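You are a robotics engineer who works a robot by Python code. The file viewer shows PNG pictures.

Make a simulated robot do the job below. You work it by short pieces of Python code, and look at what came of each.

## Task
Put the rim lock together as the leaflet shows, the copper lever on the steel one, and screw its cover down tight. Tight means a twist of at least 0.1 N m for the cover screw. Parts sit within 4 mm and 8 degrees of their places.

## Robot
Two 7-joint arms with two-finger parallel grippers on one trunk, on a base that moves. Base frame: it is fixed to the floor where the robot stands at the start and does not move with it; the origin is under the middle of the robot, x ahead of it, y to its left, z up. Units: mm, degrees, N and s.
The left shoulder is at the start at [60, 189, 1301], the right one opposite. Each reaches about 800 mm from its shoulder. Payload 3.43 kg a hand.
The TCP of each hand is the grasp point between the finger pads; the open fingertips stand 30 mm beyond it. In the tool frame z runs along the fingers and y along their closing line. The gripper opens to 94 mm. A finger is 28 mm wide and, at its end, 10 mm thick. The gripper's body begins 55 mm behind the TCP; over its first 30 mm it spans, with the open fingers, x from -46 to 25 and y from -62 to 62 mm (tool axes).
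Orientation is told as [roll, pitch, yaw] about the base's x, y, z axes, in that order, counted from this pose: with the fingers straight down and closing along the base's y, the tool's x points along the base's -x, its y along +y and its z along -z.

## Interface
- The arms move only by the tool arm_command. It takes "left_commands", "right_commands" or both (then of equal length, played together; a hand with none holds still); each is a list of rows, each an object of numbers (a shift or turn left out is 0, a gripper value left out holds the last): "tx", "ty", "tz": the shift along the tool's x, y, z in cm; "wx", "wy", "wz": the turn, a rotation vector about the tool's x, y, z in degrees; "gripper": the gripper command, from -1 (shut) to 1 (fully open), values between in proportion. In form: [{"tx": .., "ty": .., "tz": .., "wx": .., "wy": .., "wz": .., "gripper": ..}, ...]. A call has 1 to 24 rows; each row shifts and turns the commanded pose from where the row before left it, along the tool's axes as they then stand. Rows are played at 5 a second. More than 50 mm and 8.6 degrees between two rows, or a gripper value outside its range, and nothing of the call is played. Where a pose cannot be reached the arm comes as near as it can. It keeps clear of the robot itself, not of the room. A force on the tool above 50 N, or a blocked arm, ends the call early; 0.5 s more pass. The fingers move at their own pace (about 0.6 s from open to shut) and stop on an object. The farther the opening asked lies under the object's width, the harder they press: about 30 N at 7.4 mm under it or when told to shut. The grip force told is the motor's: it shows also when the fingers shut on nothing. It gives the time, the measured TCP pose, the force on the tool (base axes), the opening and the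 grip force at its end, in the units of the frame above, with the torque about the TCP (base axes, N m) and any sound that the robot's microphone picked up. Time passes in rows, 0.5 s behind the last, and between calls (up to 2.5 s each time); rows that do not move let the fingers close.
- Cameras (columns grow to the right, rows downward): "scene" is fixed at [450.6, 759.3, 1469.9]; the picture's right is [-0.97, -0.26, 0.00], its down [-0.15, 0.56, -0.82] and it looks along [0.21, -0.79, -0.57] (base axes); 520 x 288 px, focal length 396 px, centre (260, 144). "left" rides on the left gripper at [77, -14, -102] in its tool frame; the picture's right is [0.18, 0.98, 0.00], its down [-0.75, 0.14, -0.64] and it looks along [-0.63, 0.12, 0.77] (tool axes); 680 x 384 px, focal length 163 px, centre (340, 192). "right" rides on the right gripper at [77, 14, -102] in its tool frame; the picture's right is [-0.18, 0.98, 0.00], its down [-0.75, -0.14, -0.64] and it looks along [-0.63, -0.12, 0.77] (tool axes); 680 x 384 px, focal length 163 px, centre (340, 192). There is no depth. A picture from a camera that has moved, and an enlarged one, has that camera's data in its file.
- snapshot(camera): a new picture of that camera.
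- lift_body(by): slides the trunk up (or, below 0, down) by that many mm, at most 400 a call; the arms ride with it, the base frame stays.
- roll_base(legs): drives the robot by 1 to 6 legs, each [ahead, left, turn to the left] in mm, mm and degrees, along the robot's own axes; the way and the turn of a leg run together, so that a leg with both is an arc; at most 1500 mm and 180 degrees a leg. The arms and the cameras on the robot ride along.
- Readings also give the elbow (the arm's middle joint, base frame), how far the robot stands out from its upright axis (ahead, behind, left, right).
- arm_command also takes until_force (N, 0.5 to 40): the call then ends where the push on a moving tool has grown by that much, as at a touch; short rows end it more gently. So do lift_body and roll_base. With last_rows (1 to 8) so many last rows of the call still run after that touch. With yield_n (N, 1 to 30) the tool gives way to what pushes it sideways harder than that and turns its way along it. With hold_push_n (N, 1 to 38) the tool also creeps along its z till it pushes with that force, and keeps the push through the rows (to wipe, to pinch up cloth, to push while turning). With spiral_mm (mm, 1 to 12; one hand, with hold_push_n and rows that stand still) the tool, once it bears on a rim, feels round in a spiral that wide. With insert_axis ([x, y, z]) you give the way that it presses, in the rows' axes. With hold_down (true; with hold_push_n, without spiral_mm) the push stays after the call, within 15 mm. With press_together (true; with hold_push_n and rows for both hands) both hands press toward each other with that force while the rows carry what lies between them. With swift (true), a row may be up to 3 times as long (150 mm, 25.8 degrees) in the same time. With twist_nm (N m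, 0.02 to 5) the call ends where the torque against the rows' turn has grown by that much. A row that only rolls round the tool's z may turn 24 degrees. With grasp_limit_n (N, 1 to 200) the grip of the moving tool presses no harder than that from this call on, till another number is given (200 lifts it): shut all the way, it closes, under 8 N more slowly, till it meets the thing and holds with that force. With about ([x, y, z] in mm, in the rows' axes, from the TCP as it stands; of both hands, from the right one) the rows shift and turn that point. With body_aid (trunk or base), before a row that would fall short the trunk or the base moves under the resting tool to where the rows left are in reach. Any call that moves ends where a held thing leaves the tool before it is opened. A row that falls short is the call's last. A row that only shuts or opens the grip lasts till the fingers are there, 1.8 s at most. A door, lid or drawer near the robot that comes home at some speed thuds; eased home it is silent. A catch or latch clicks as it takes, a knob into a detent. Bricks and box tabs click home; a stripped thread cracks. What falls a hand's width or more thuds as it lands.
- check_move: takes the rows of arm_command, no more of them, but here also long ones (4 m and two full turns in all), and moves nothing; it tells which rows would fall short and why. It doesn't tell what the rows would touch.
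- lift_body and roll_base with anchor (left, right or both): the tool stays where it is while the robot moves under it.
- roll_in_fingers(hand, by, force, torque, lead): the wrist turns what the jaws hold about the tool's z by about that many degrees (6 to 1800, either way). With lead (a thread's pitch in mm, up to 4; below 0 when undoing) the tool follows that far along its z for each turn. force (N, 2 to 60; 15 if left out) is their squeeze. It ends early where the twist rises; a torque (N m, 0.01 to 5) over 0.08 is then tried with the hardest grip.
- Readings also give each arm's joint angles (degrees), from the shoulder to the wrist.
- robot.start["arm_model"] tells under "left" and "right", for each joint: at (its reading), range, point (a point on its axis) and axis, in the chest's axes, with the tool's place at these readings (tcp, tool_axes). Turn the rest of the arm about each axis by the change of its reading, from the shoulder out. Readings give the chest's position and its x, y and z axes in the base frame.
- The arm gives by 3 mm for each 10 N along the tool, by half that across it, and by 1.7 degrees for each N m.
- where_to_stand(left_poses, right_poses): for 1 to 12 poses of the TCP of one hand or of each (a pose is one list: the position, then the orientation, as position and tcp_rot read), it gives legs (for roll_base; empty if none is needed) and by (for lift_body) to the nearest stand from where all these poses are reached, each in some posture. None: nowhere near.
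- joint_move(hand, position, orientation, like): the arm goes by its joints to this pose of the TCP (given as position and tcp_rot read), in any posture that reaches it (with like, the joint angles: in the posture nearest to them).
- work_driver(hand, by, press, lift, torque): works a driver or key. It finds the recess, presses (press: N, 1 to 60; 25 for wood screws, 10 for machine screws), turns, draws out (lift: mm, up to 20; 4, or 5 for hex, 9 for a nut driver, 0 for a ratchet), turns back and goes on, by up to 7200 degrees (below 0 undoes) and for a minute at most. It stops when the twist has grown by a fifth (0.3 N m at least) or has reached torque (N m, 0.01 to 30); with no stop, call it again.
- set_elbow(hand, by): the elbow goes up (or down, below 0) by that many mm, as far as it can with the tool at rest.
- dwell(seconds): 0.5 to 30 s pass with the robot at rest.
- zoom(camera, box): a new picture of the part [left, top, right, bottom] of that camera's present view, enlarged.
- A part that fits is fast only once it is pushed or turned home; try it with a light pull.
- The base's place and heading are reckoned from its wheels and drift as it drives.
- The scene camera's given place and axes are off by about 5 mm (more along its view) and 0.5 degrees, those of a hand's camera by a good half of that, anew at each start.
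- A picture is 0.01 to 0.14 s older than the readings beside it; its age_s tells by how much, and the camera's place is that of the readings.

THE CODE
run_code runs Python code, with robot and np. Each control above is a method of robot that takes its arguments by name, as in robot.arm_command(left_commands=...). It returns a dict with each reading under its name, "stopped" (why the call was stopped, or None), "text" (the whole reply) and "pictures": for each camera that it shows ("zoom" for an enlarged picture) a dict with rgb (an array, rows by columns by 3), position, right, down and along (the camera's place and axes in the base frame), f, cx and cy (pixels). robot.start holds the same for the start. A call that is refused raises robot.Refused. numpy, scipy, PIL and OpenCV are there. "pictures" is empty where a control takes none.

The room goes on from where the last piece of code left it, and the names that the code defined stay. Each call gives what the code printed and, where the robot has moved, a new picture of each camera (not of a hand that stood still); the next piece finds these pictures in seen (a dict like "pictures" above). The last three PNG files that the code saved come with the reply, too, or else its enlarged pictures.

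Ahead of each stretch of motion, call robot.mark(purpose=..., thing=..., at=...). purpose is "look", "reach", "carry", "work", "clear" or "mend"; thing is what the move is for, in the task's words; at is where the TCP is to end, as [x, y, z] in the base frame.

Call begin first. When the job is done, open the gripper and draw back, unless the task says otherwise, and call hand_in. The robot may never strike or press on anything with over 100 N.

Request:
begin()

```text
The code runs in /workdir/runs/start0.
time_s: 0.0
left_position: [425.3, 337.2, 1117.8]
left_tcp_rot: [0.1, 0.2, -0.1]
left_force: [-0.4, -0.1, -0.5]
left_moment: [-0.02, 0.03, -0.02]
left_width: 93.9
left_grip_force: 0.0
left_joint angles: [22.2, 27.9, 17.3, 100.4, 0.0, 34.3, -22.2]
left_elbow: [257.2, 269.3, 1527.2]
right_position: [341.8, -77.1, 1120.4]
right_tcp_rot: [0.0, 0.0, 0.1]
right_force: [-0.4, -0.7, -0.1]
right_moment: [-0.02, 0.01, 0.0]
right_width: 94.2
right_grip_force: 0.0
right_joint angles: [-21.5, 13.7, 23.7, 119.3, 0.0, 23.2, 21.5]
right_elbow: [207.1, -130.1, 1561.3]
trunk travel left (down, up): [-873.0, 117.0]
robot x, y, heading: [3.8, -1.4, -0.0]
stands out: [478.0, 230.0, 400.0, 273.0]
chest position: [2.1, 0.7, 1300.1]
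chest axes: [[1.0, 0.0, -0.0015], [0.0, 1.0, -0.0008], [0.0015, 0.0008, 1.0]]
at 0 s; pictures: scene, right, left
```

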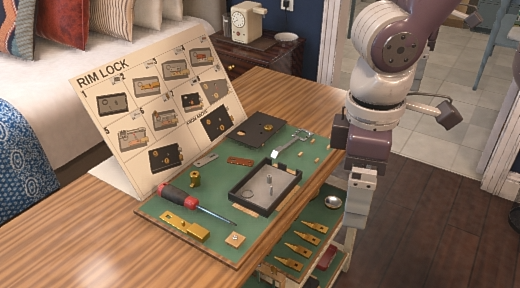

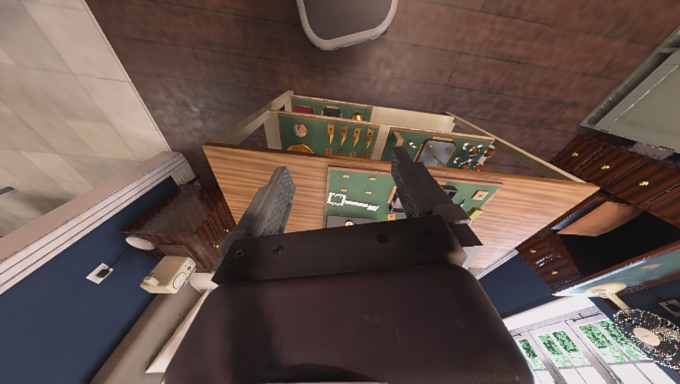

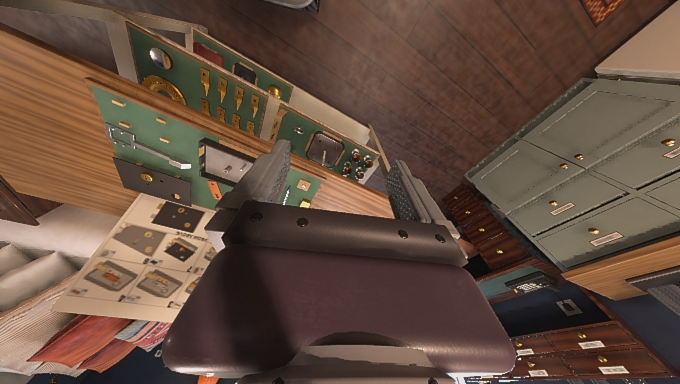

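```python
from PIL import Image
import json
def save(p,name,s=1):
    im=Image.fromarray(p['rgb'].astype(np.uint8))
    if s!=1: im=im.resize((int(im.width*s),int(im.height*s)),Image.LANCZOS)
    im.save(name)
z1=robot.zoom(camera='scene',box=[65,15,255,205])['pictures']['zoom']
print(z1['rgb'].shape,{k:v for k,v in z1.items() if k!='rgb'})
save(z1,'a.png')
z2=robot.zoom(camera='scene',box=[130,100,345,275])['pictures']['zoom']
save(z2,'b.png')
print(robot.start.keys())
print(robot.start['arm_model'])
print([m for m in dir(robot) if not m.startswith('_')])
```

```text
(288, 520, 3) {'position': array([ 450.6,  759.3, 1469.9]), 'right': array([-0.9665, -0.2565,  0.    ]), 'down': array([-0.1475,  0.5558, -0.8181]), 'along': array([ 0.2098, -0.7908, -0.575 ]), 'f': 599.7, 'cx': 394.1, 'cy': 195.5, 'age_s': 0.031}
dict_keys(['stopped', 'text', 'time_s', 'left_position', 'left_tcp_rot', 'left_force', 'left_moment', 'left_width', 'left_grip_force', 'left_joint angles', 'left_elbow', 'right_position', 'right_tcp_rot', 'right_force', 'right_moment', 'right_width', 'right_grip_force', 'right_joint angles', 'right_elbow', 'trunk travel left (down, up)', 'robot x, y, heading', 'stands out', 'chest position', 'chest axes', 'pictures', 'arm_model'])
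{'left': {'at': [22.16, 27.94, 17.33, 100.41, 0.01, 34.29, -22.17], 'range': [[-129.0, 129.0], [-18.0, 155.0], [-26.0, 95.0], [2.0, 147.0], [-164.0, 164.0], [-115.0, 55.0], [-172.0, 172.0]], 'point': [[58.3, 187.9, -99.4], [58.1, 187.8, 0.6], [126.8, 215.8, 141.0], [253.7, 267.5, 228.3], [325.5, 296.7, 176.5], [421.8, 335.9, 24.8], [421.9, 336.0, -45.2]], 'axis': [[-0.0015, -0.0008, 1.0], [-0.3772, 0.9261, 0.0002], [-0.3772, 0.9261, 0.0002], [-0.3772, 0.9261, 0.0002], [-0.5234, -0.2133, 0.825], [-0.3774, 0.9261, 0.0], [-0.0019, -0.0008, 1.0]], 'slides': [False, False, False, False, False, False, False], 'tcp': [422.2, 336.1, -180.2], 'tool_axes': [[-1.0, 0.0, -0.0019], [0.0, 1.0, 0.0008], [0.0019, 0.0008, -1.0]]}, 'right': {'at': [-21.48, 13.73, 23.71, 119.29, -0.03, 23.24, 21.51], 'range': [[-129.0, 129.0], [-18.0, 155.0], [-26.0, 95.0], [2.0, 147.0], [-164.0, 164.0], [-115.0, 55.0], [-172.0, 172.0]], 'point': [[58.3, -189.8, -99.7], [58.1, -189.8, 0.3], [92.9, -176.1, 154.6], [208.2, -130.8, 259.8], [269.8, -106.6, 194.1], [337.6, -79.8, 25.3], [337.8, -79.8, -44.7]], 'axis': [[0.0015, 0.0008, -1.0], [-0.3663, 0.9305, 0.0002], [-0.3663, 0.9305, 0.0002], [-0.3663, 0.9305, 0.0002], [0.369, 0.1454, -0.918], [-0.3666, 0.9304, 0.0], [0.002, 0.0008, -1.0]], 'slides': [False, False, False, False, False, False, False], 'tcp': [338.1, -79.6, -179.7], 'tool_axes': [[-1.0, 0.0, -0.002], [0.0, 1.0, 0.0008], [0.002, 0.0008, -1.0]]}}
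['Refused', 'start']
at 0 s; pictures: a.png, b.png
```

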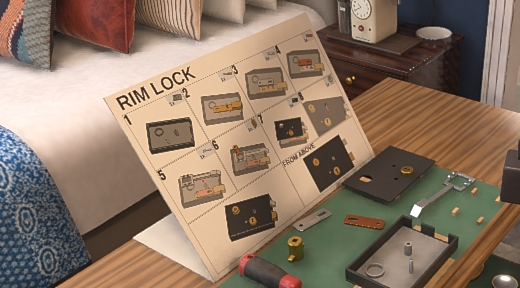

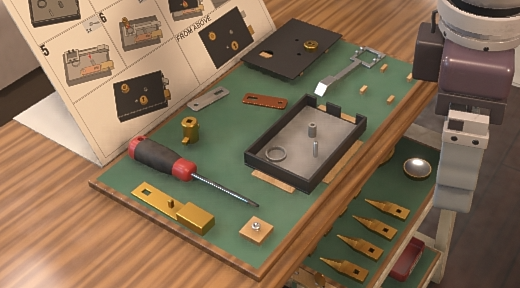

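```python
import cv2
def mosaic(cam,box,W,H,S=6):
    # returns image at S x of box; 
    bw=W/S; bh=H/S
    x0,y0,x1,y1=box
    out=np.zeros((int((y1-y0)*S),int((x1-x0)*S),3),np.float32); wt=np.zeros(out.shape[:2],np.float32)
    base=None
    nx=int(np.ceil((x1-x0-bw)/(bw*0.9)))+1; ny=int(np.ceil((y1-y0-bh)/(bh*0.9)))+1
    f0={'scene':396,'left':163,'right':163}[cam]
    for yy in np.linspace(y0,max(y0,y1-bh),max(ny,1)):
        for xx in np.linspace(x0,max(x0,x1-bw),max(nx,1)):
            z=robot.zoom(camera=cam,box=[float(xx),float(yy),float(xx+bw),float(yy+bh)])['pictures']['zoom']
            if base is None:
                base=dict(z); 
                s0=z['f']/f0
            F=f0*S; cx=(W/2-x0)*S; cy=(H/2-y0)*S
            s=F/z['f']
            M=np.array([[s,0,cx-s*z['cx']+0.5*s-0.5],[0,s,cy-s*z['cy']+0.5*s-0.5]])
            im=z['rgb'].astype(np.float32)
            w=np.ones(im.shape[:2],np.float32)
            out+=cv2.warpAffine(im,M,out.shape[1::-1]); wt+=cv2.warpAffine(w,M,out.shape[1::-1])
    out/=np.maximum(wt,1e-6)[...,None]
    base.update(rgb=np.clip(out,0,255).astype(np.uint8),f=F,cx=cx,cy=cy)
    return base
z=robot.zoom(camera='scene',box=[100,100,100+520/6,148])['pictures']['zoom']
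print({k:v for k,v in z.items() if k!='rgb'})
print({k:v for k,v in robot.start['pictures']['scene'].items() if k!='rgb'})
print({k:v for k,v in robot.start['pictures']['left'].items() if k!='rgb'})
leaf=mosaic('scene',[65,15,255,205],520,288)
mat=mosaic('scene',[130,100,345,275],520,288)
save(leaf,'a.png');save(mat,'b.png')
```

```text
{'position': array([ 450.6,  759.3, 1469.9]), 'right': array([-0.9665, -0.2565,  0.    ]), 'down': array([-0.1475,  0.5558, -0.8181]), 'along': array([ 0.2098, -0.7908, -0.575 ]), 'f': 2372.9, 'cx': 959.6, 'cy': 264.0, 'age_s': 0.031}
{'position': array([ 450.6,  759.3, 1469.9]), 'right': array([-0.9665, -0.2565,  0.    ]), 'down': array([-0.1475,  0.5558, -0.8181]), 'along': array([ 0.2098, -0.7908, -0.575 ]), 'f': 395.6, 'cx': 260.0, 'cy': 144.0, 'age_s': 0.031}
{'position': array([ 347.4,  323.4, 1220.4]), 'right': array([-1.832e-01,  9.831e-01, -8.000e-04]), 'down': array([0.7539, 0.141 , 0.6417]), 'along': array([ 0.631 ,  0.1169, -0.767 ]), 'f': 163.3, 'cx': 340.0, 'cy': 192.0, 'age_s': 0.038}
at 0 s; pictures: a.png, b.png
```

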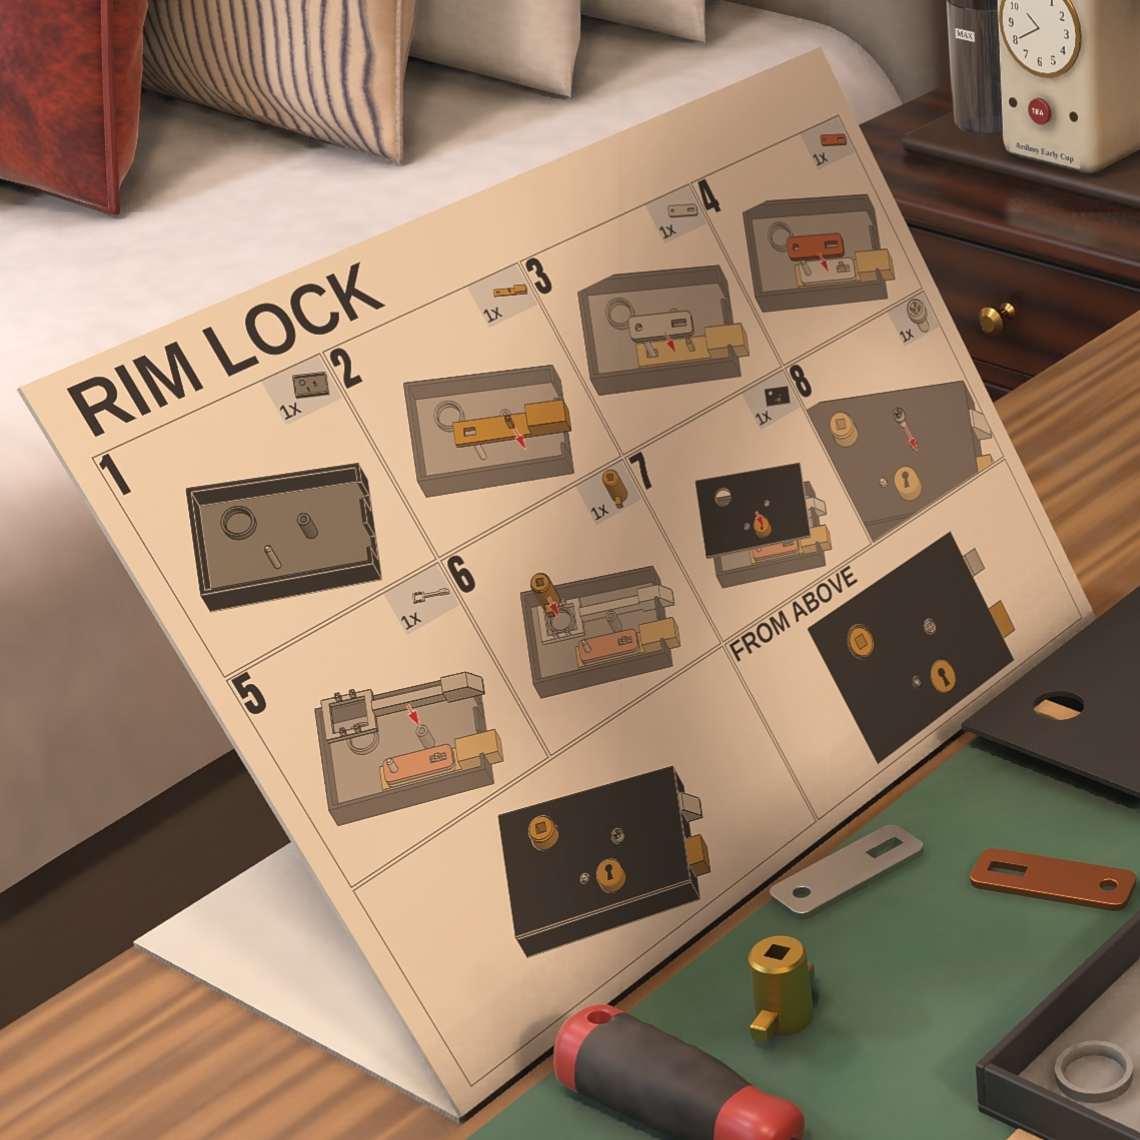

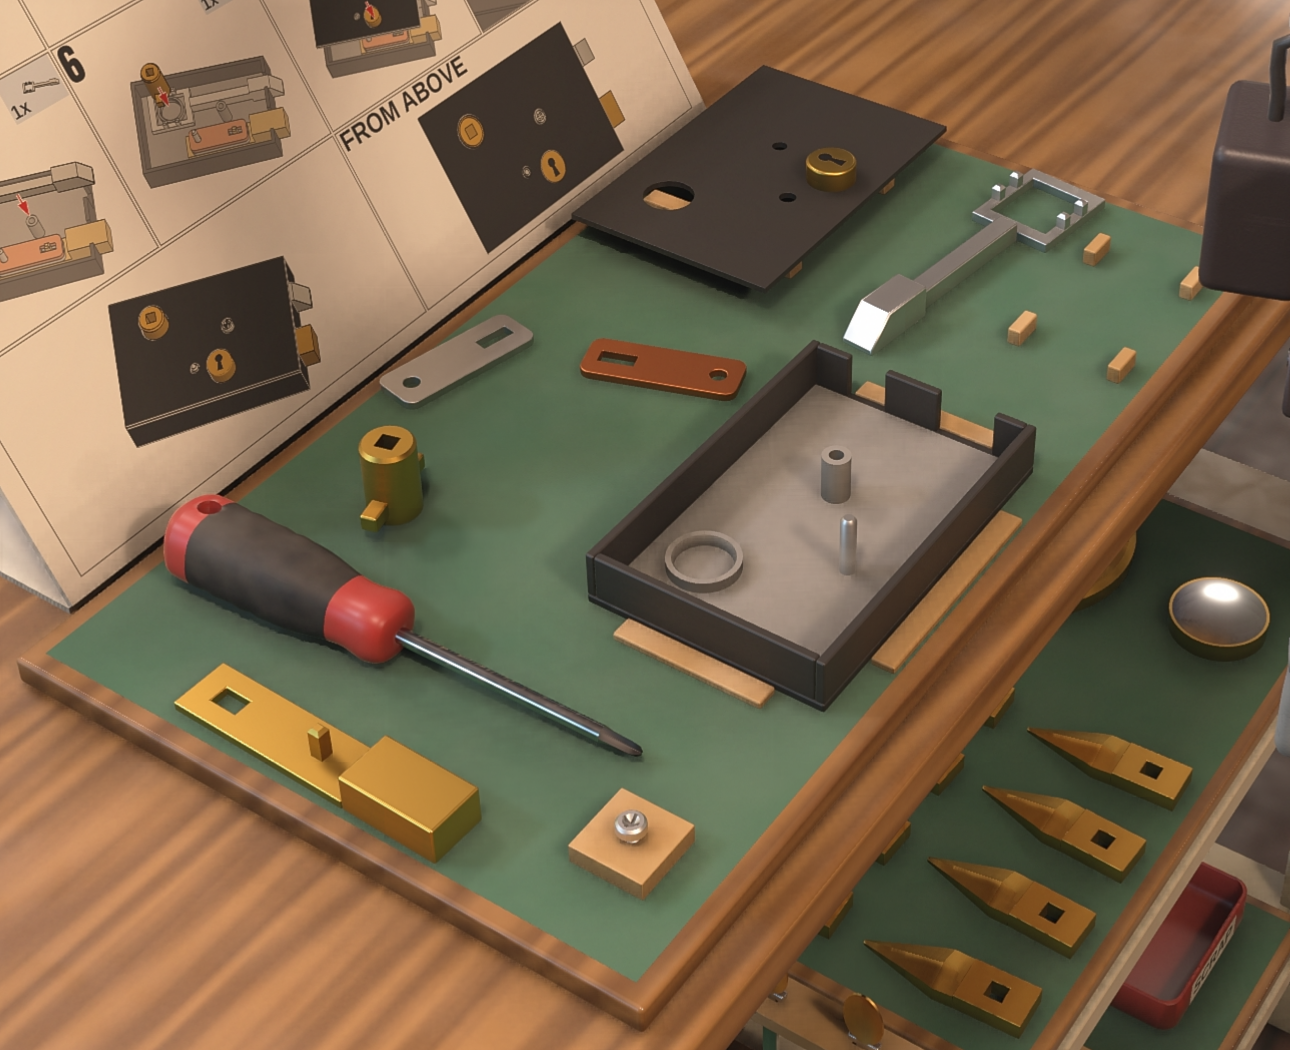

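```python
src=np.float32([[18,388],[822,46],[1094,615],[462,1120]])
Wd,Hd=2000,1500
Hm=cv2.getPerspectiveTransform(src,np.float32([[0,0],[Wd,0],[Wd,Hd],[0,Hd]]))
L=cv2.warpPerspective(leaf['rgb'],Hm,(Wd,Hd),flags=cv2.INTER_CUBIC)
Image.fromarray(L).save('a.png')
l0=mosaic('left',[80,70,330,240],680,384)
r0=mosaic('right',[310,155,510,240],680,384)
save(l0,'b.png');save(r0,'c.png')
```

```text
at 0 s; pictures: a.png, b.png, c.png
```

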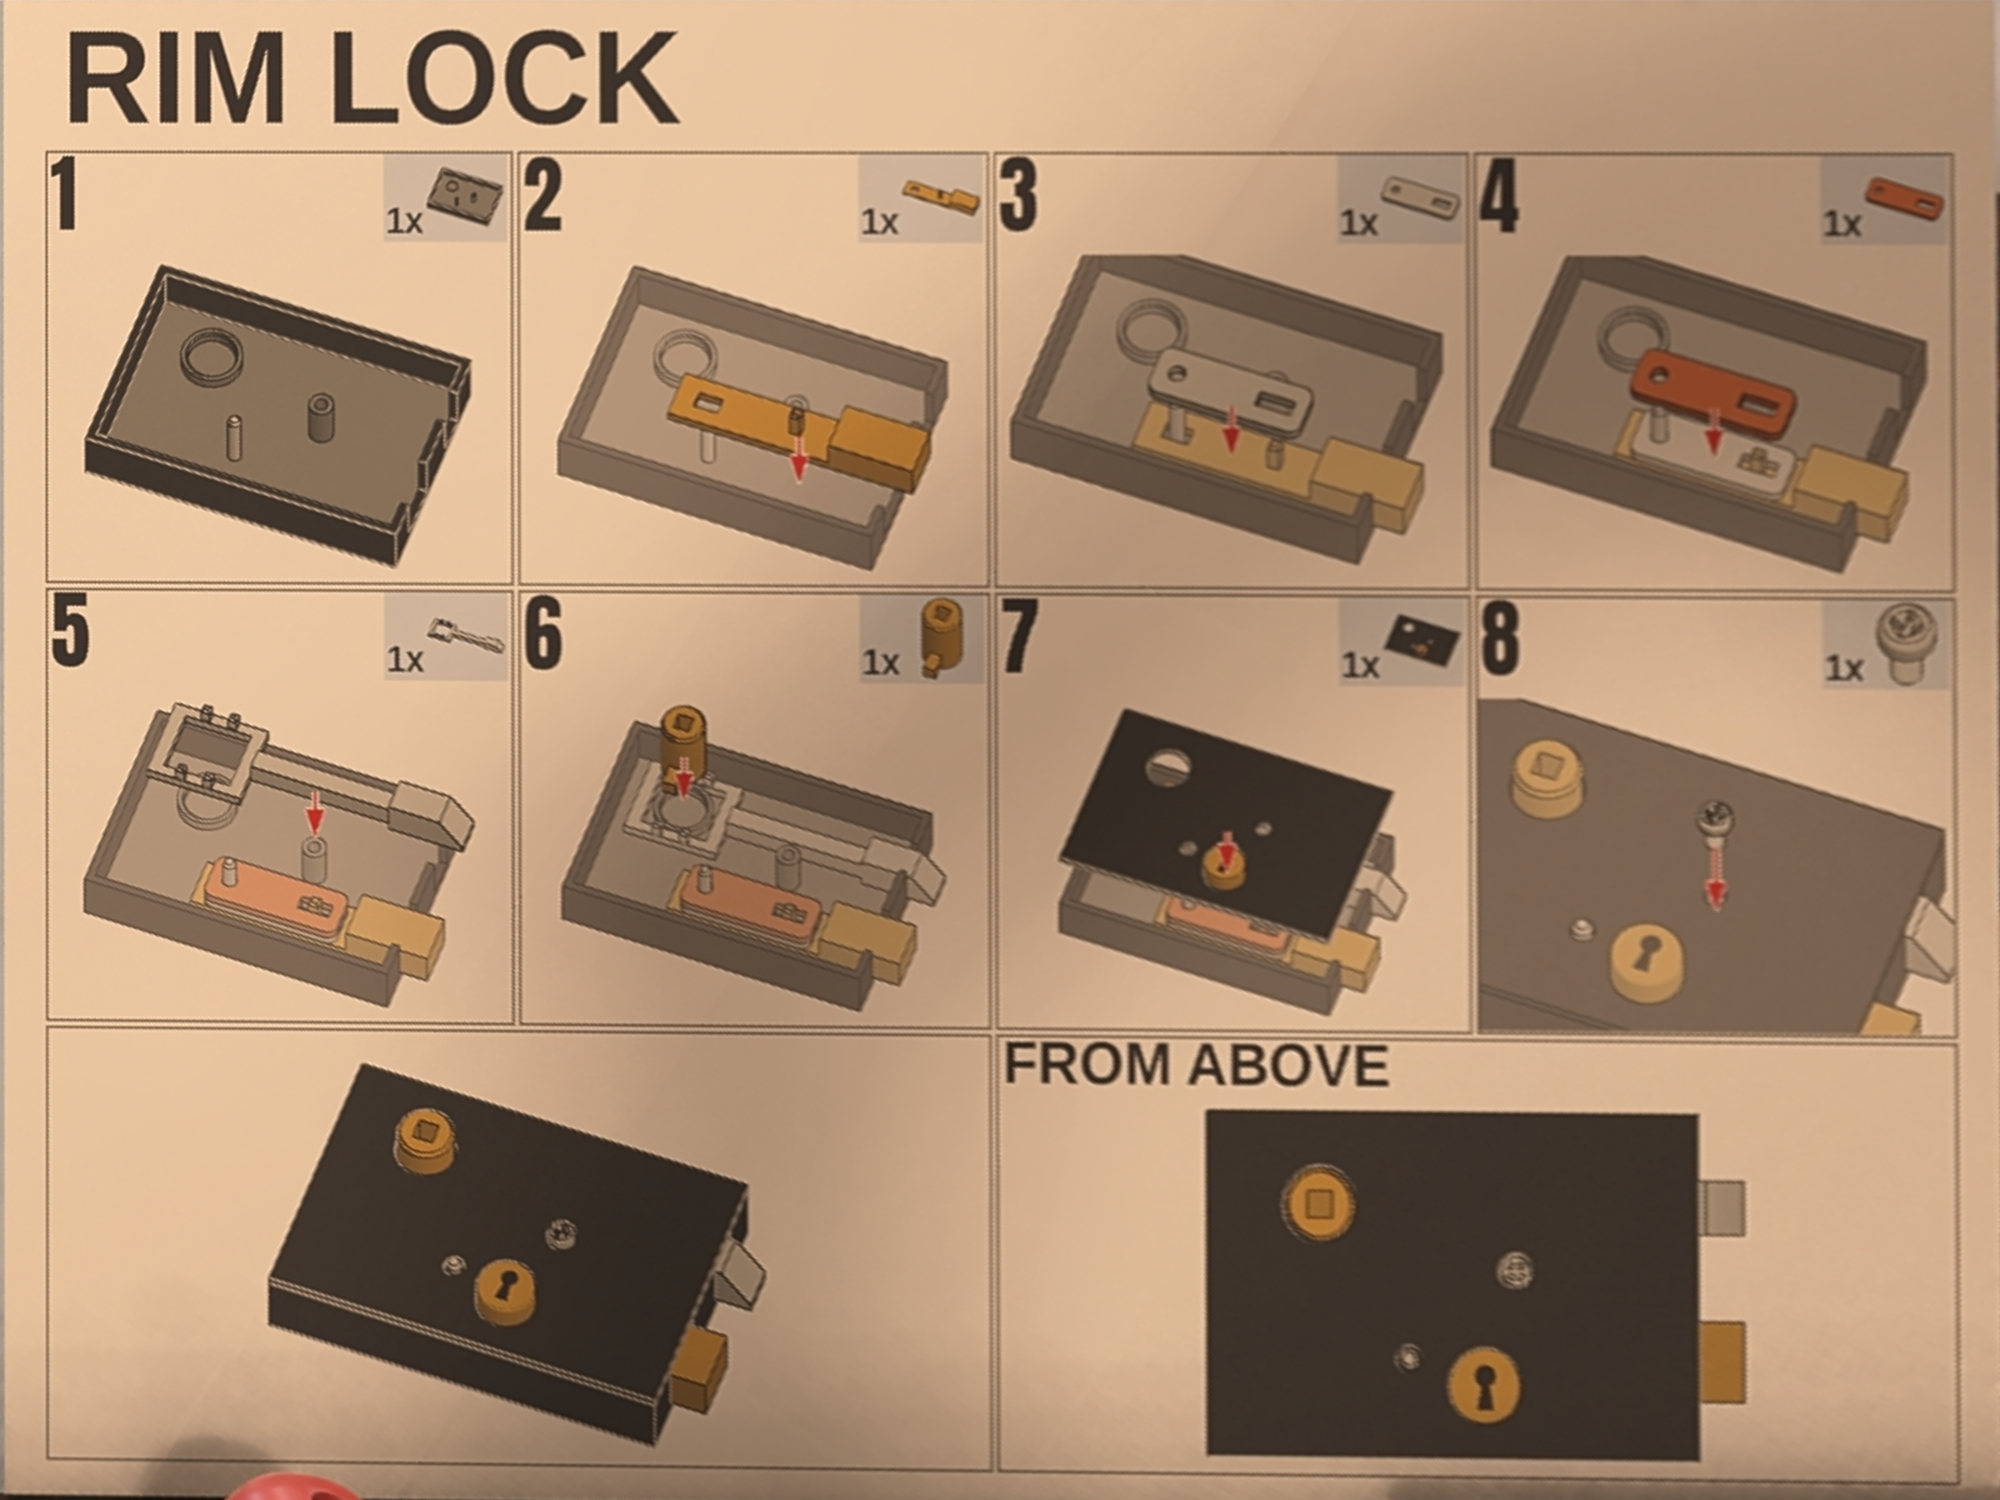

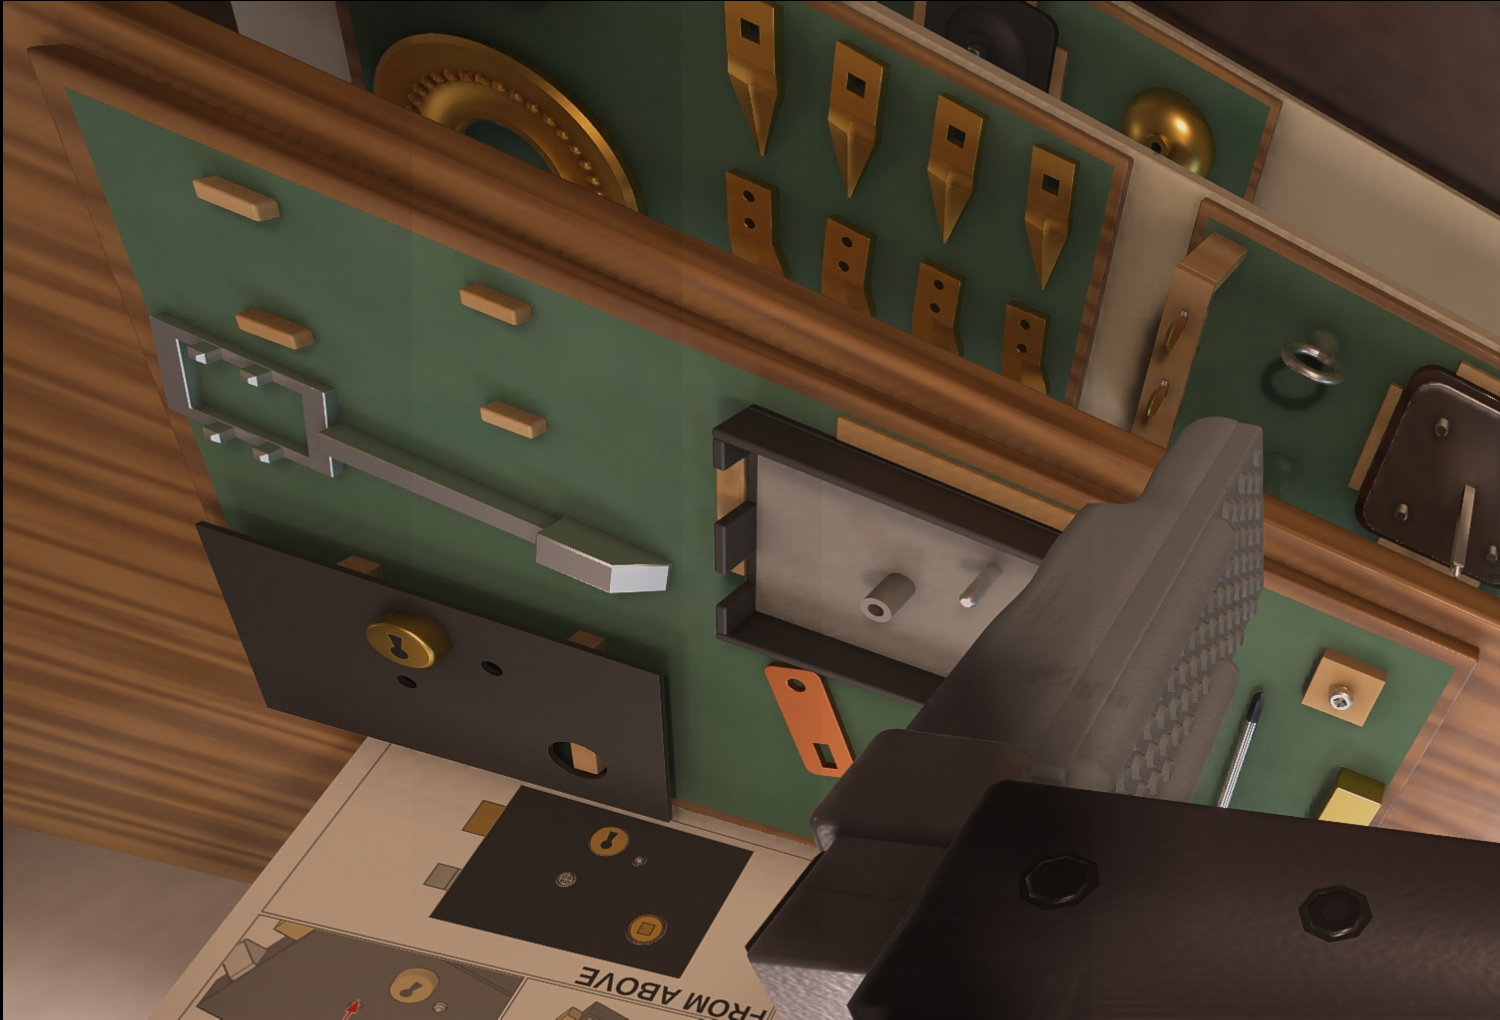

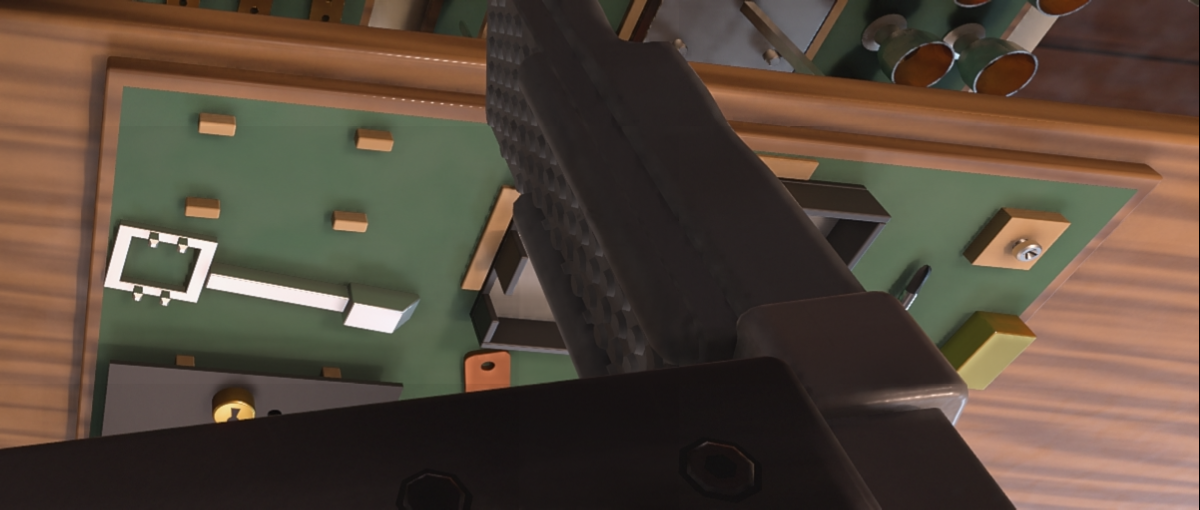

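```python
from scipy.spatial.transform import Rotation as Rot
from scipy.optimize import least_squares
np.set_printoptions(precision=2,suppress=True,linewidth=160)
def ray(c,uv):
    d=np.array(c['along'])+np.array(c['right'])*(uv[0]+0.5-c['cx'])/c['f']+np.array(c['down'])*(uv[1]+0.5-c['cy'])/c['f']
    return np.array(c['position'],float),d/np.linalg.norm(d)
def proj(c,P):
    d=np.asarray(P,float)-np.array(c['position'])
    zz=d@np.array(c['along'])
    return np.stack([c['cx']-0.5+c['f']*(d@np.array(c['right']))/zz,c['cy']-0.5+c['f']*(d@np.array(c['down']))/zz],-1)
def tri(obs):
    A=np.zeros((3,3));b=np.zeros(3)
    for c,uv in obs:
        o,d=ray(c,uv);M=np.eye(3)-np.outer(d,d);A+=M;b+=M@o
    P=np.linalg.solve(A,b)
    res=[np.linalg.norm(np.cross(P-ray(c,uv)[0],ray(c,uv)[1])) for c,uv in obs]
    return P,np.array(res)
def onz(c,uv,z):
    o,d=ray(c,uv);return o+d*(z-o[2])/d[2]
F0={'boss':[(mat,(836,456)),(l0,(876,609))],
'pin':[(mat,(849,518)),(l0,(967,601))],
'screw':[(mat,(631,822)),(l0,(1341,701)),(r0,(1028,253))],
'matNL':[(mat,(640,980)),(l0,(1455,662)),(r0,(1138,189))],
'matNR':[(l0,(65,87)),(r0,(123,87))],
'covA':[(mat,(946,127)),(l0,(197,523)),(r0,(109,365))],
'covB':[(mat,(765,287)),(l0,(660,675)),(r0,(402,385))],
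'covC':[(mat,(572,215)),(l0,(669,820))],
'covD':[(mat,(764,66)),(l0,(268,707))],
'cuhole':[(mat,(718,375)),(l0,(796,685)),(r0,(488,366))],
'key':[(mat,(831,159)),(l0,(400,643)),(r0,(234,411))],
}
for k,o in F0.items(): print(k,*tri(o))
```

```text
boss [603.2   96.78 900.  ] [4.18 4.18]
pin [588.67 135.87 905.83] [4.31 4.31]
screw [630.98 270.71 881.43] [4.18 7.02 3.94]
matNL [611.99 318.6  867.85] [3.97 7.17 3.9 ]
matNR [ 477.01 -127.88  860.42] [4.16 4.16]
covA [ 619.58 -163.93  886.38] [4.56 7.36 4.79]
covB [666.76 -19.4  884.86] [5.21 7.59 3.36]
covC [754.21 -37.75 893.02] [5.19 5.19]
covD [ 706.67 -176.76  896.09] [4.88 4.88]
cuhole [673.69  27.25 872.55] [4.49 7.13 3.84]
key [ 659.44 -107.22  895.11] [5.19 7.23 2.61]
at 0 s; pictures: none, as the robot has not moved
```

```python
def ortho(c,z,x0,x1,y0,y1,s=3,grid=20,lab=True):
    # top view: up = +x, left = +y
    W=int((y1-y0)*s);H=int((x1-x0)*s)
    ys=y1-(np.arange(W)+0.5)/s; xs=x1-(np.arange(H)+0.5)/s
    X,Y=np.meshgrid(xs,ys,indexing='ij')
    uv=proj(c,np.stack([X,Y,np.full_like(X,z)],-1)).astype(np.float32)
    im=cv2.remap(c['rgb'],uv[...,0],uv[...,1],cv2.INTER_CUBIC)
    if grid:
        ov=im.copy()
        for x in np.arange(np.ceil(x0/grid)*grid,x1,grid):
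            r=int(round((x1-x)*s-0.5));cv2.line(ov,(0,r),(W,r),(255,255,255),1)
        for y in np.arange(np.ceil(y0/grid)*grid,y1,grid):
            r=int(round((y1-y)*s-0.5));cv2.line(ov,(r,0),(r,H),(255,255,255),1)
        im=cv2.addWeighted(im,0.75,ov,0.25,0)
        for x in np.arange(np.ceil(x0/grid)*grid,x1,grid):
            cv2.putText(im,'%d'%x,(2,int((x1-x)*s)-2),0,0.4,(255,255,0),1)
        for y in np.arange(np.ceil(y0/grid)*grid,y1,grid):
            cv2.putText(im,'%d'%y,(int((y1-y)*s)+2,12),0,0.4,(255,255,0),1)
    return im
Image.fromarray(ortho(mat,868,440,900,-240,360,s=2.5)).save('a.png')
for uv in [(462,1120),(1094,615)]: print(onz(leaf,uv,860))
```

```text
[868.81 202.93 860.  ]
[ 743.99 -201.36  860.  ]
at 0 s; pictures: a.png
```

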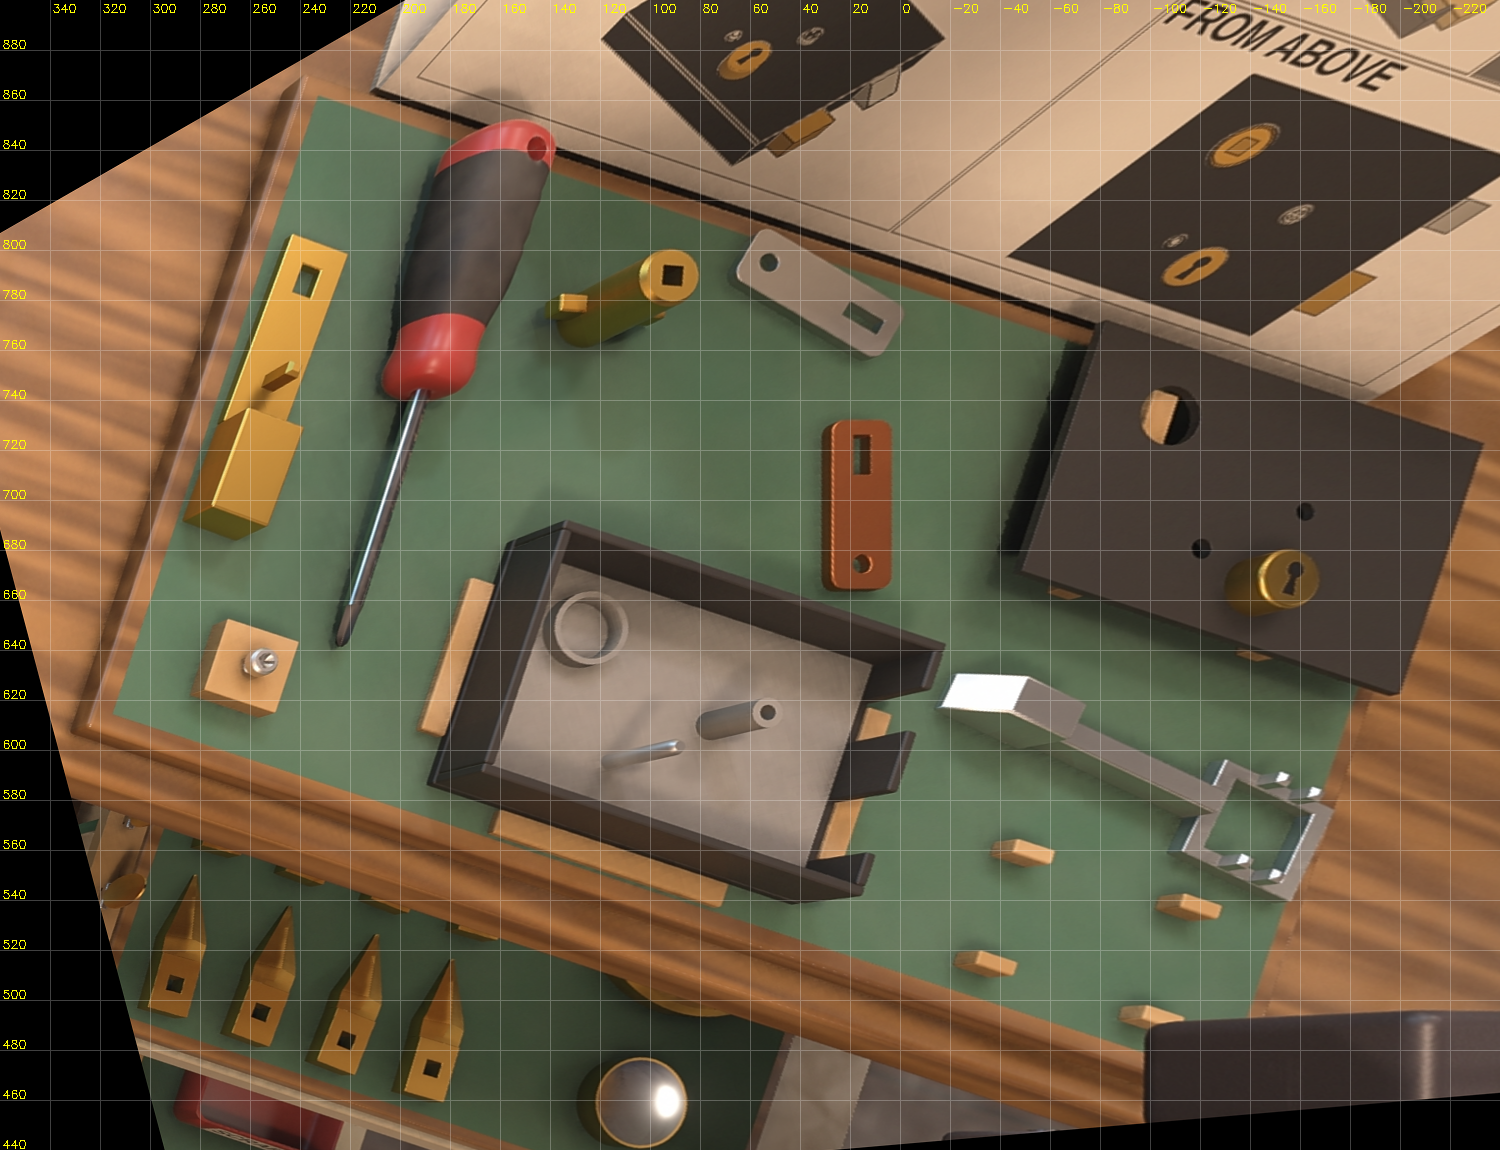

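```python
rr=mosaic('right',[190,0,620,200],680,384,S=3)
ll=mosaic('left',[0,0,420,220],680,384,S=3)
sg=mosaic('scene',[320,80,480,240],520,288,S=6)
save(rr,'a.png');save(ll,'b.png');save(sg,'c.png')
```

```text
at 0 s; pictures: a.png, b.png, c.png
```

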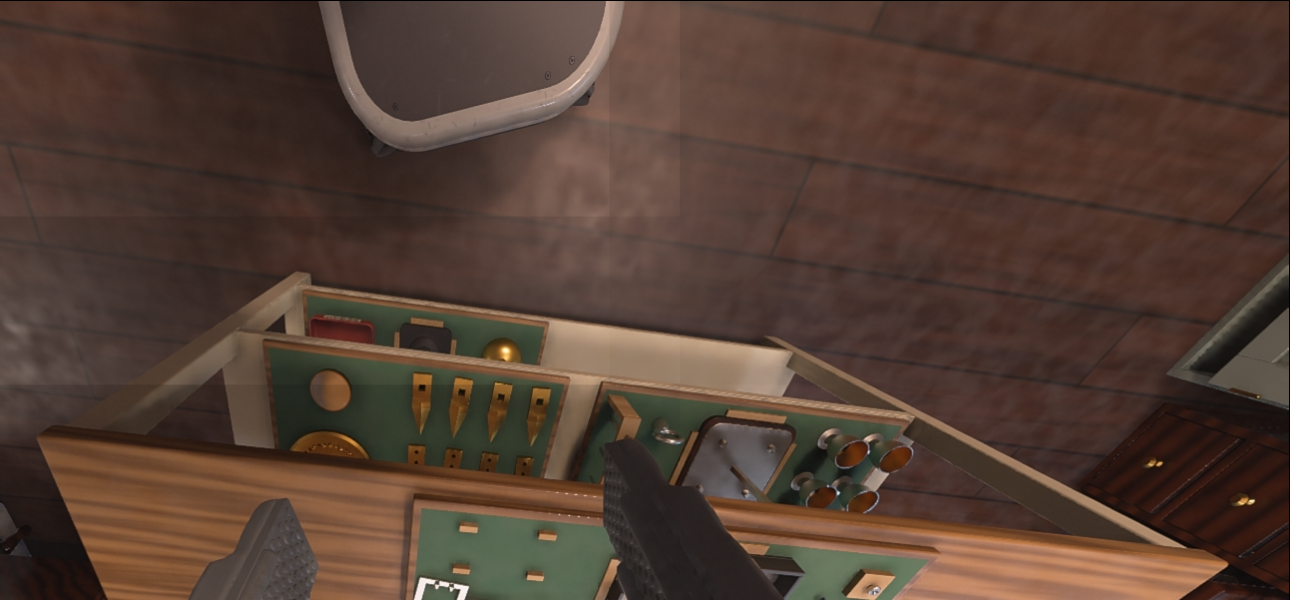

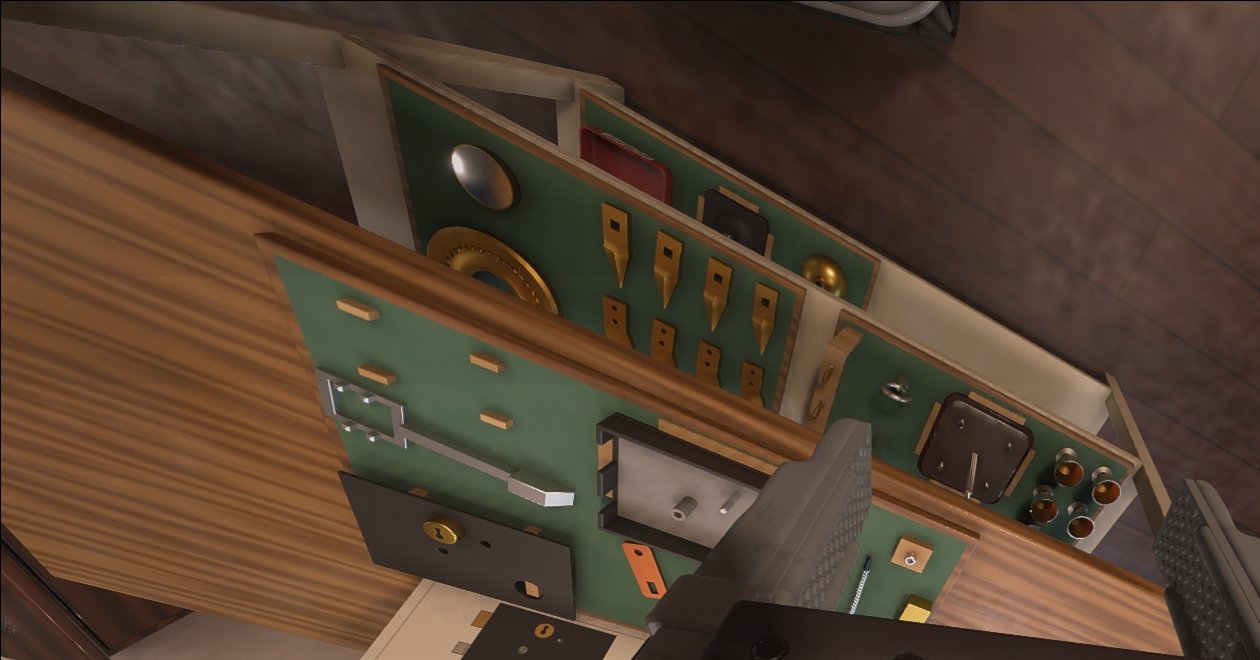

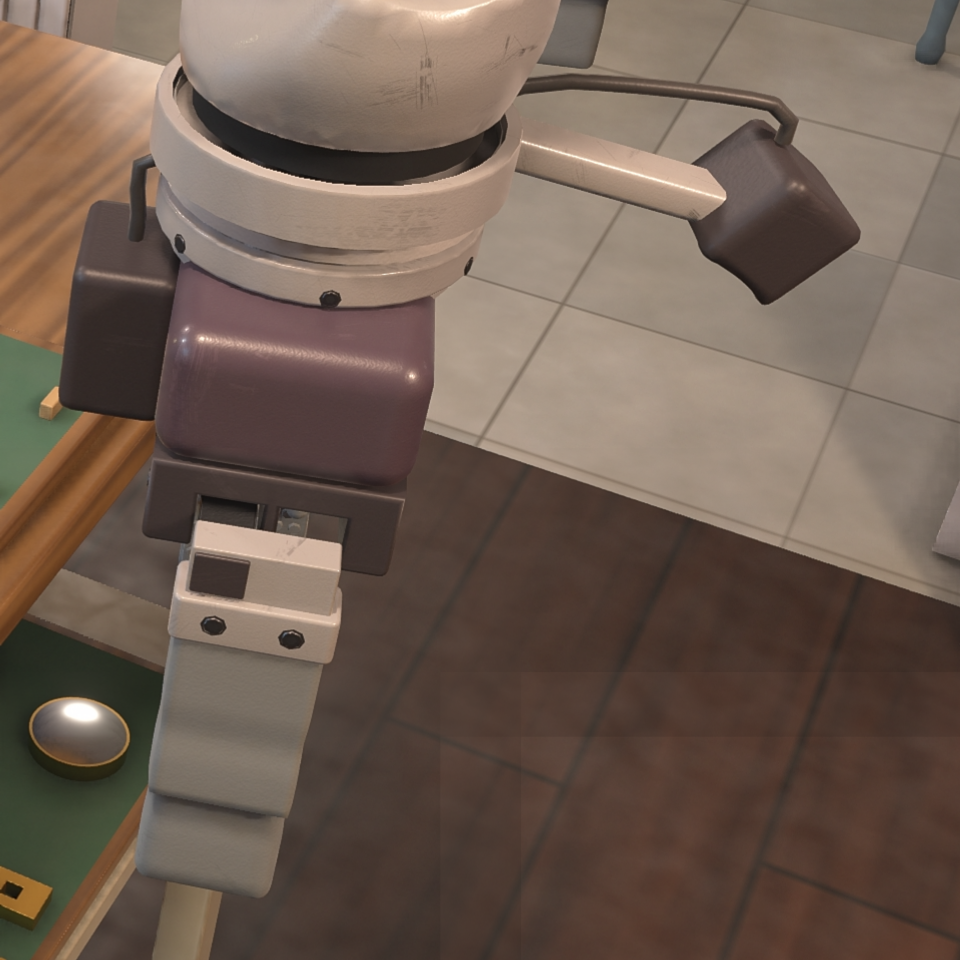

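```python
th=np.radians(-17.3); V=np.array([np.cos(th),np.sin(th),0]); Wv=np.array([-np.sin(th),np.cos(th),0])
def vw(P): return np.array([P@V,P@Wv,P[2]])
for k,o in {'shelfR':[(rr,(262,339)),(ll,(378,65))],'shelfM':[(rr,(570,378)),(ll,(806,290))],'shelfL':[(rr,(913,418)),(ll,(1140,463))],
 'low':[(rr,(549,323)),(ll,(880,260))],'legR':[(rr,(309,273)),(ll,(624,87))],'legL':[(rr,(770,337)),(ll,(1108,373))]}.items():
    P,r=tri(o);print(k,P,vw(P),r)
for uv in [(38,437),(1228,565)]: print('table',vw(onz(rr,uv,858)))
for z in (150,250,350):
    print(z,[onz(rr,uv,z) for uv in [(325,30),(355,110),(410,151),(480,138),(560,116),(610,55),(623,5)]])
print(onz(rr,(378,156),0),onz(rr,(590,104),0))
# leaflet plane
print(tri([(leaf,(951,532)),(l0,(430,917))]),tri([(leaf,(1014,659)),(l0,(521,786))]),tri([(leaf,(878,763)),(l0,(754,852))]),tri([(leaf,(808,629)),(l0,(681,977))]))
```

```text
shelfR [ 394.11 -352.84  486.69] [ 481.21 -219.68  486.69] [3.81 3.81]
shelfM [526.43  67.24 483.5 ] [482.62 220.75 483.5 ] [4.17 4.17]
shelfL [683.79 586.02 483.94] [478.59 762.85 483.94] [4.11 4.11]
low [532.19  89.63 142.47] [481.47 243.84 142.47] [5.17 5.17]
legR [ 375.85 -391.     -3.75] [ 475.12 -261.54   -3.75] [6.02 6.02]
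legL [682.87 596.37  24.28] [474.63 772.46  24.28] [4.63 4.63]
table [ 470.4  -282.12  858.  ]
table [472.27 785.14 858.  ]
150 [array([  78.74, -216.24,  150.  ]), array([ 169.14, -198.77,  150.  ]), array([ 232.96, -124.36,  150.  ]), array([238.18,  -8.32, 150.  ]), array([235.52, 121.09, 150.  ]), array([181.41, 197.99, 150.  ]), array([133.95, 215.23, 150.  ])]
250 [array([  96.13, -202.04,  250.  ]), array([ 178.08, -186.21,  250.  ]), array([ 235.94, -118.75,  250.  ]), array([240.67, -13.55, 250.  ]), array([238.25, 103.77, 250.  ]), array([189.2 , 173.48, 250.  ]), array([146.18, 189.11, 250.  ])]
350 [array([ 113.51, -187.84,  350.  ]), array([ 187.02, -173.64,  350.  ]), array([ 238.91, -113.14,  350.  ]), array([243.16, -18.78, 350.  ]), array([240.99,  86.45, 350.  ]), array([196.99, 148.97, 350.  ]), array([158.4 , 162.99, 350.  ])]
[ 224.42 -194.03    0.  ] [225.33 200.83   0.  ]
(array([ 786.17, -120.34,  938.44]), array([5.35, 5.35])) (array([ 754.57, -109.6 ,  882.71]), array([5.13, 5.13])) (array([785.49, -16.5 , 881.63]), array([5.3, 5.3])) (array([817.5 , -27.65, 936.94]), array([5.73, 5.73]))
at 0 s; pictures: none, as the robot has not moved
```

```python
goal=180*V+390*Wv
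d=goal[:2]-np.array([3.8,-1.4])
M=np.array([[np.sin(th),-(1-np.cos(th))],[1-np.cos(th),np.sin(th)]])/th
al=np.linalg.solve(M,d);print(goal,al)
robot.mark(purpose='reach',thing='bolt',at=[715,265,905])
r=robot.roll_base(legs=[[float(al[0]),float(al[1]),-17.3]])
print(r['text'])
last=r
```

```text
[287.83 318.83   0.  ] [233.53 360.67]
time_s: 3.0
left_position: [787.4, 501.3, 1117.0]
left_tcp_rot: [-0.1, 0.2, -17.3]
left_force: [-0.8, 0.7, -0.1]
left_moment: [-0.02, 0.0, 0.0]
left_width: 93.9
left_grip_force: 0.1
left_joint angles: [22.2, 28.0, 17.3, 100.3, 0.0, 34.4, -22.2]
left_elbow: [601.2, 485.3, 1529.2]
right_position: [582.7, 131.3, 1118.4]
right_tcp_rot: [-0.2, 0.2, -17.3]
right_force: [1.1, 1.1, -0.6]
right_moment: [0.0, -0.02, -0.01]
right_width: 94.2
right_grip_force: 0.0
right_joint angles: [-21.5, 13.8, 23.7, 119.2, -0.1, 23.4, 21.6]
right_elbow: [439.0, 119.0, 1560.2]
trunk travel left (down, up): [-873.0, 117.0]
robot x, y, heading: [276.8, 305.9, -17.2]
stands out: [480.0, 265.0, 401.0, 272.0]
chest position: [281.7, 306.5, 1300.0]
chest axes: [[0.9549, -0.297, -0.0022], [0.297, 0.9549, -0.0016], [0.0026, 0.0008, 1.0]]
at 3 s; pictures: scene, right, left
```

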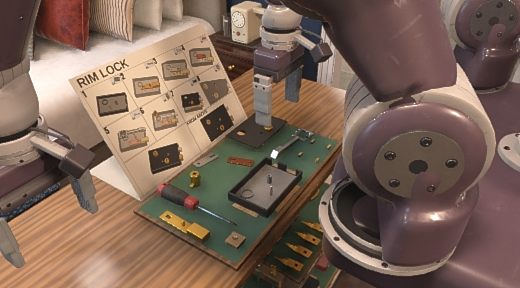

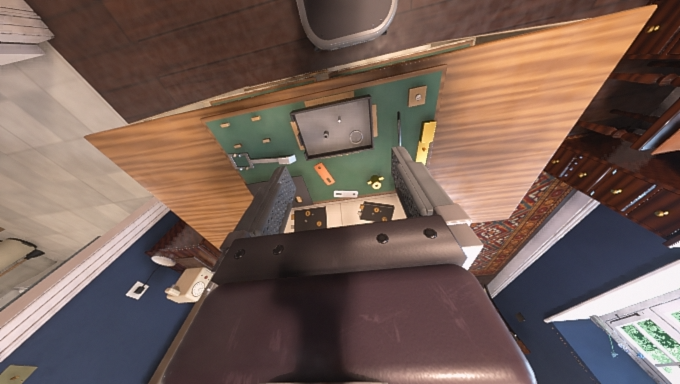

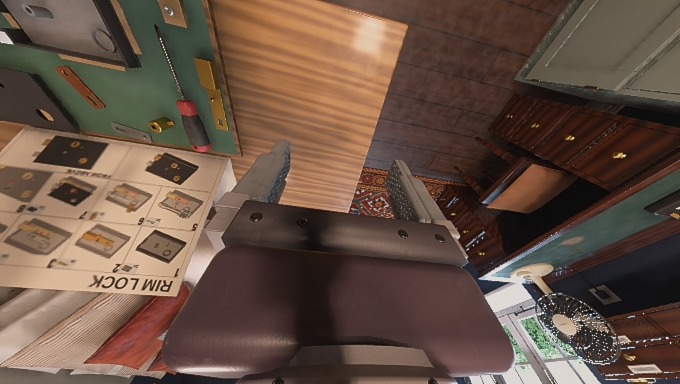

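```python
R0=np.diag([-1.,1,-1])
def rpy2R(rpy): return Rot.from_euler('xyz',rpy,degrees=True).as_matrix()@R0
def R2rpy(R): return Rot.from_matrix(R@R0).as_euler('xyz',degrees=True)
r1=mosaic('right',[195,55,460,235],680,384)
l1=mosaic('left',[0,0,260,200],680,384)
save(r1,'a.png');save(l1,'b.png')
zz=robot.zoom(camera='right',box=[195,55,460,235])
print({k:v for k,v in zz.items() if k not in('pictures',)})
print({k:v for k,v in r1.items() if k!='rgb'})
print({k:v for k,v in seen['right'].items() if k!='rgb'})
print(last['right_position'],type(last['right_position']))
```

```text
{'stopped': None, 'text': '2.13 times; it has an f, cx and cy of its own', '2.13 times; it has an f, cx and cy of its own': ''}
{'position': array([ 513.6,  168.1, 1219.8]), 'right': array([ 0.47,  0.88, -0.  ]), 'down': array([ 0.68, -0.36,  0.64]), 'along': array([ 0.56, -0.3 , -0.77]), 'f': 978, 'cx': 870.0, 'cy': 822.0, 'age_s': 0.049}
{'position': array([ 513.6,  168.1, 1219.8]), 'right': array([ 0.47,  0.88, -0.  ]), 'down': array([ 0.68, -0.36,  0.64]), 'along': array([ 0.56, -0.3 , -0.77]), 'f': 163.3, 'cx': 340.0, 'cy': 192.0, 'age_s': 0.049}
[582.7, 131.3, 1118.4] <class 'list'>
at 3 s; pictures: a.png, b.png
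```

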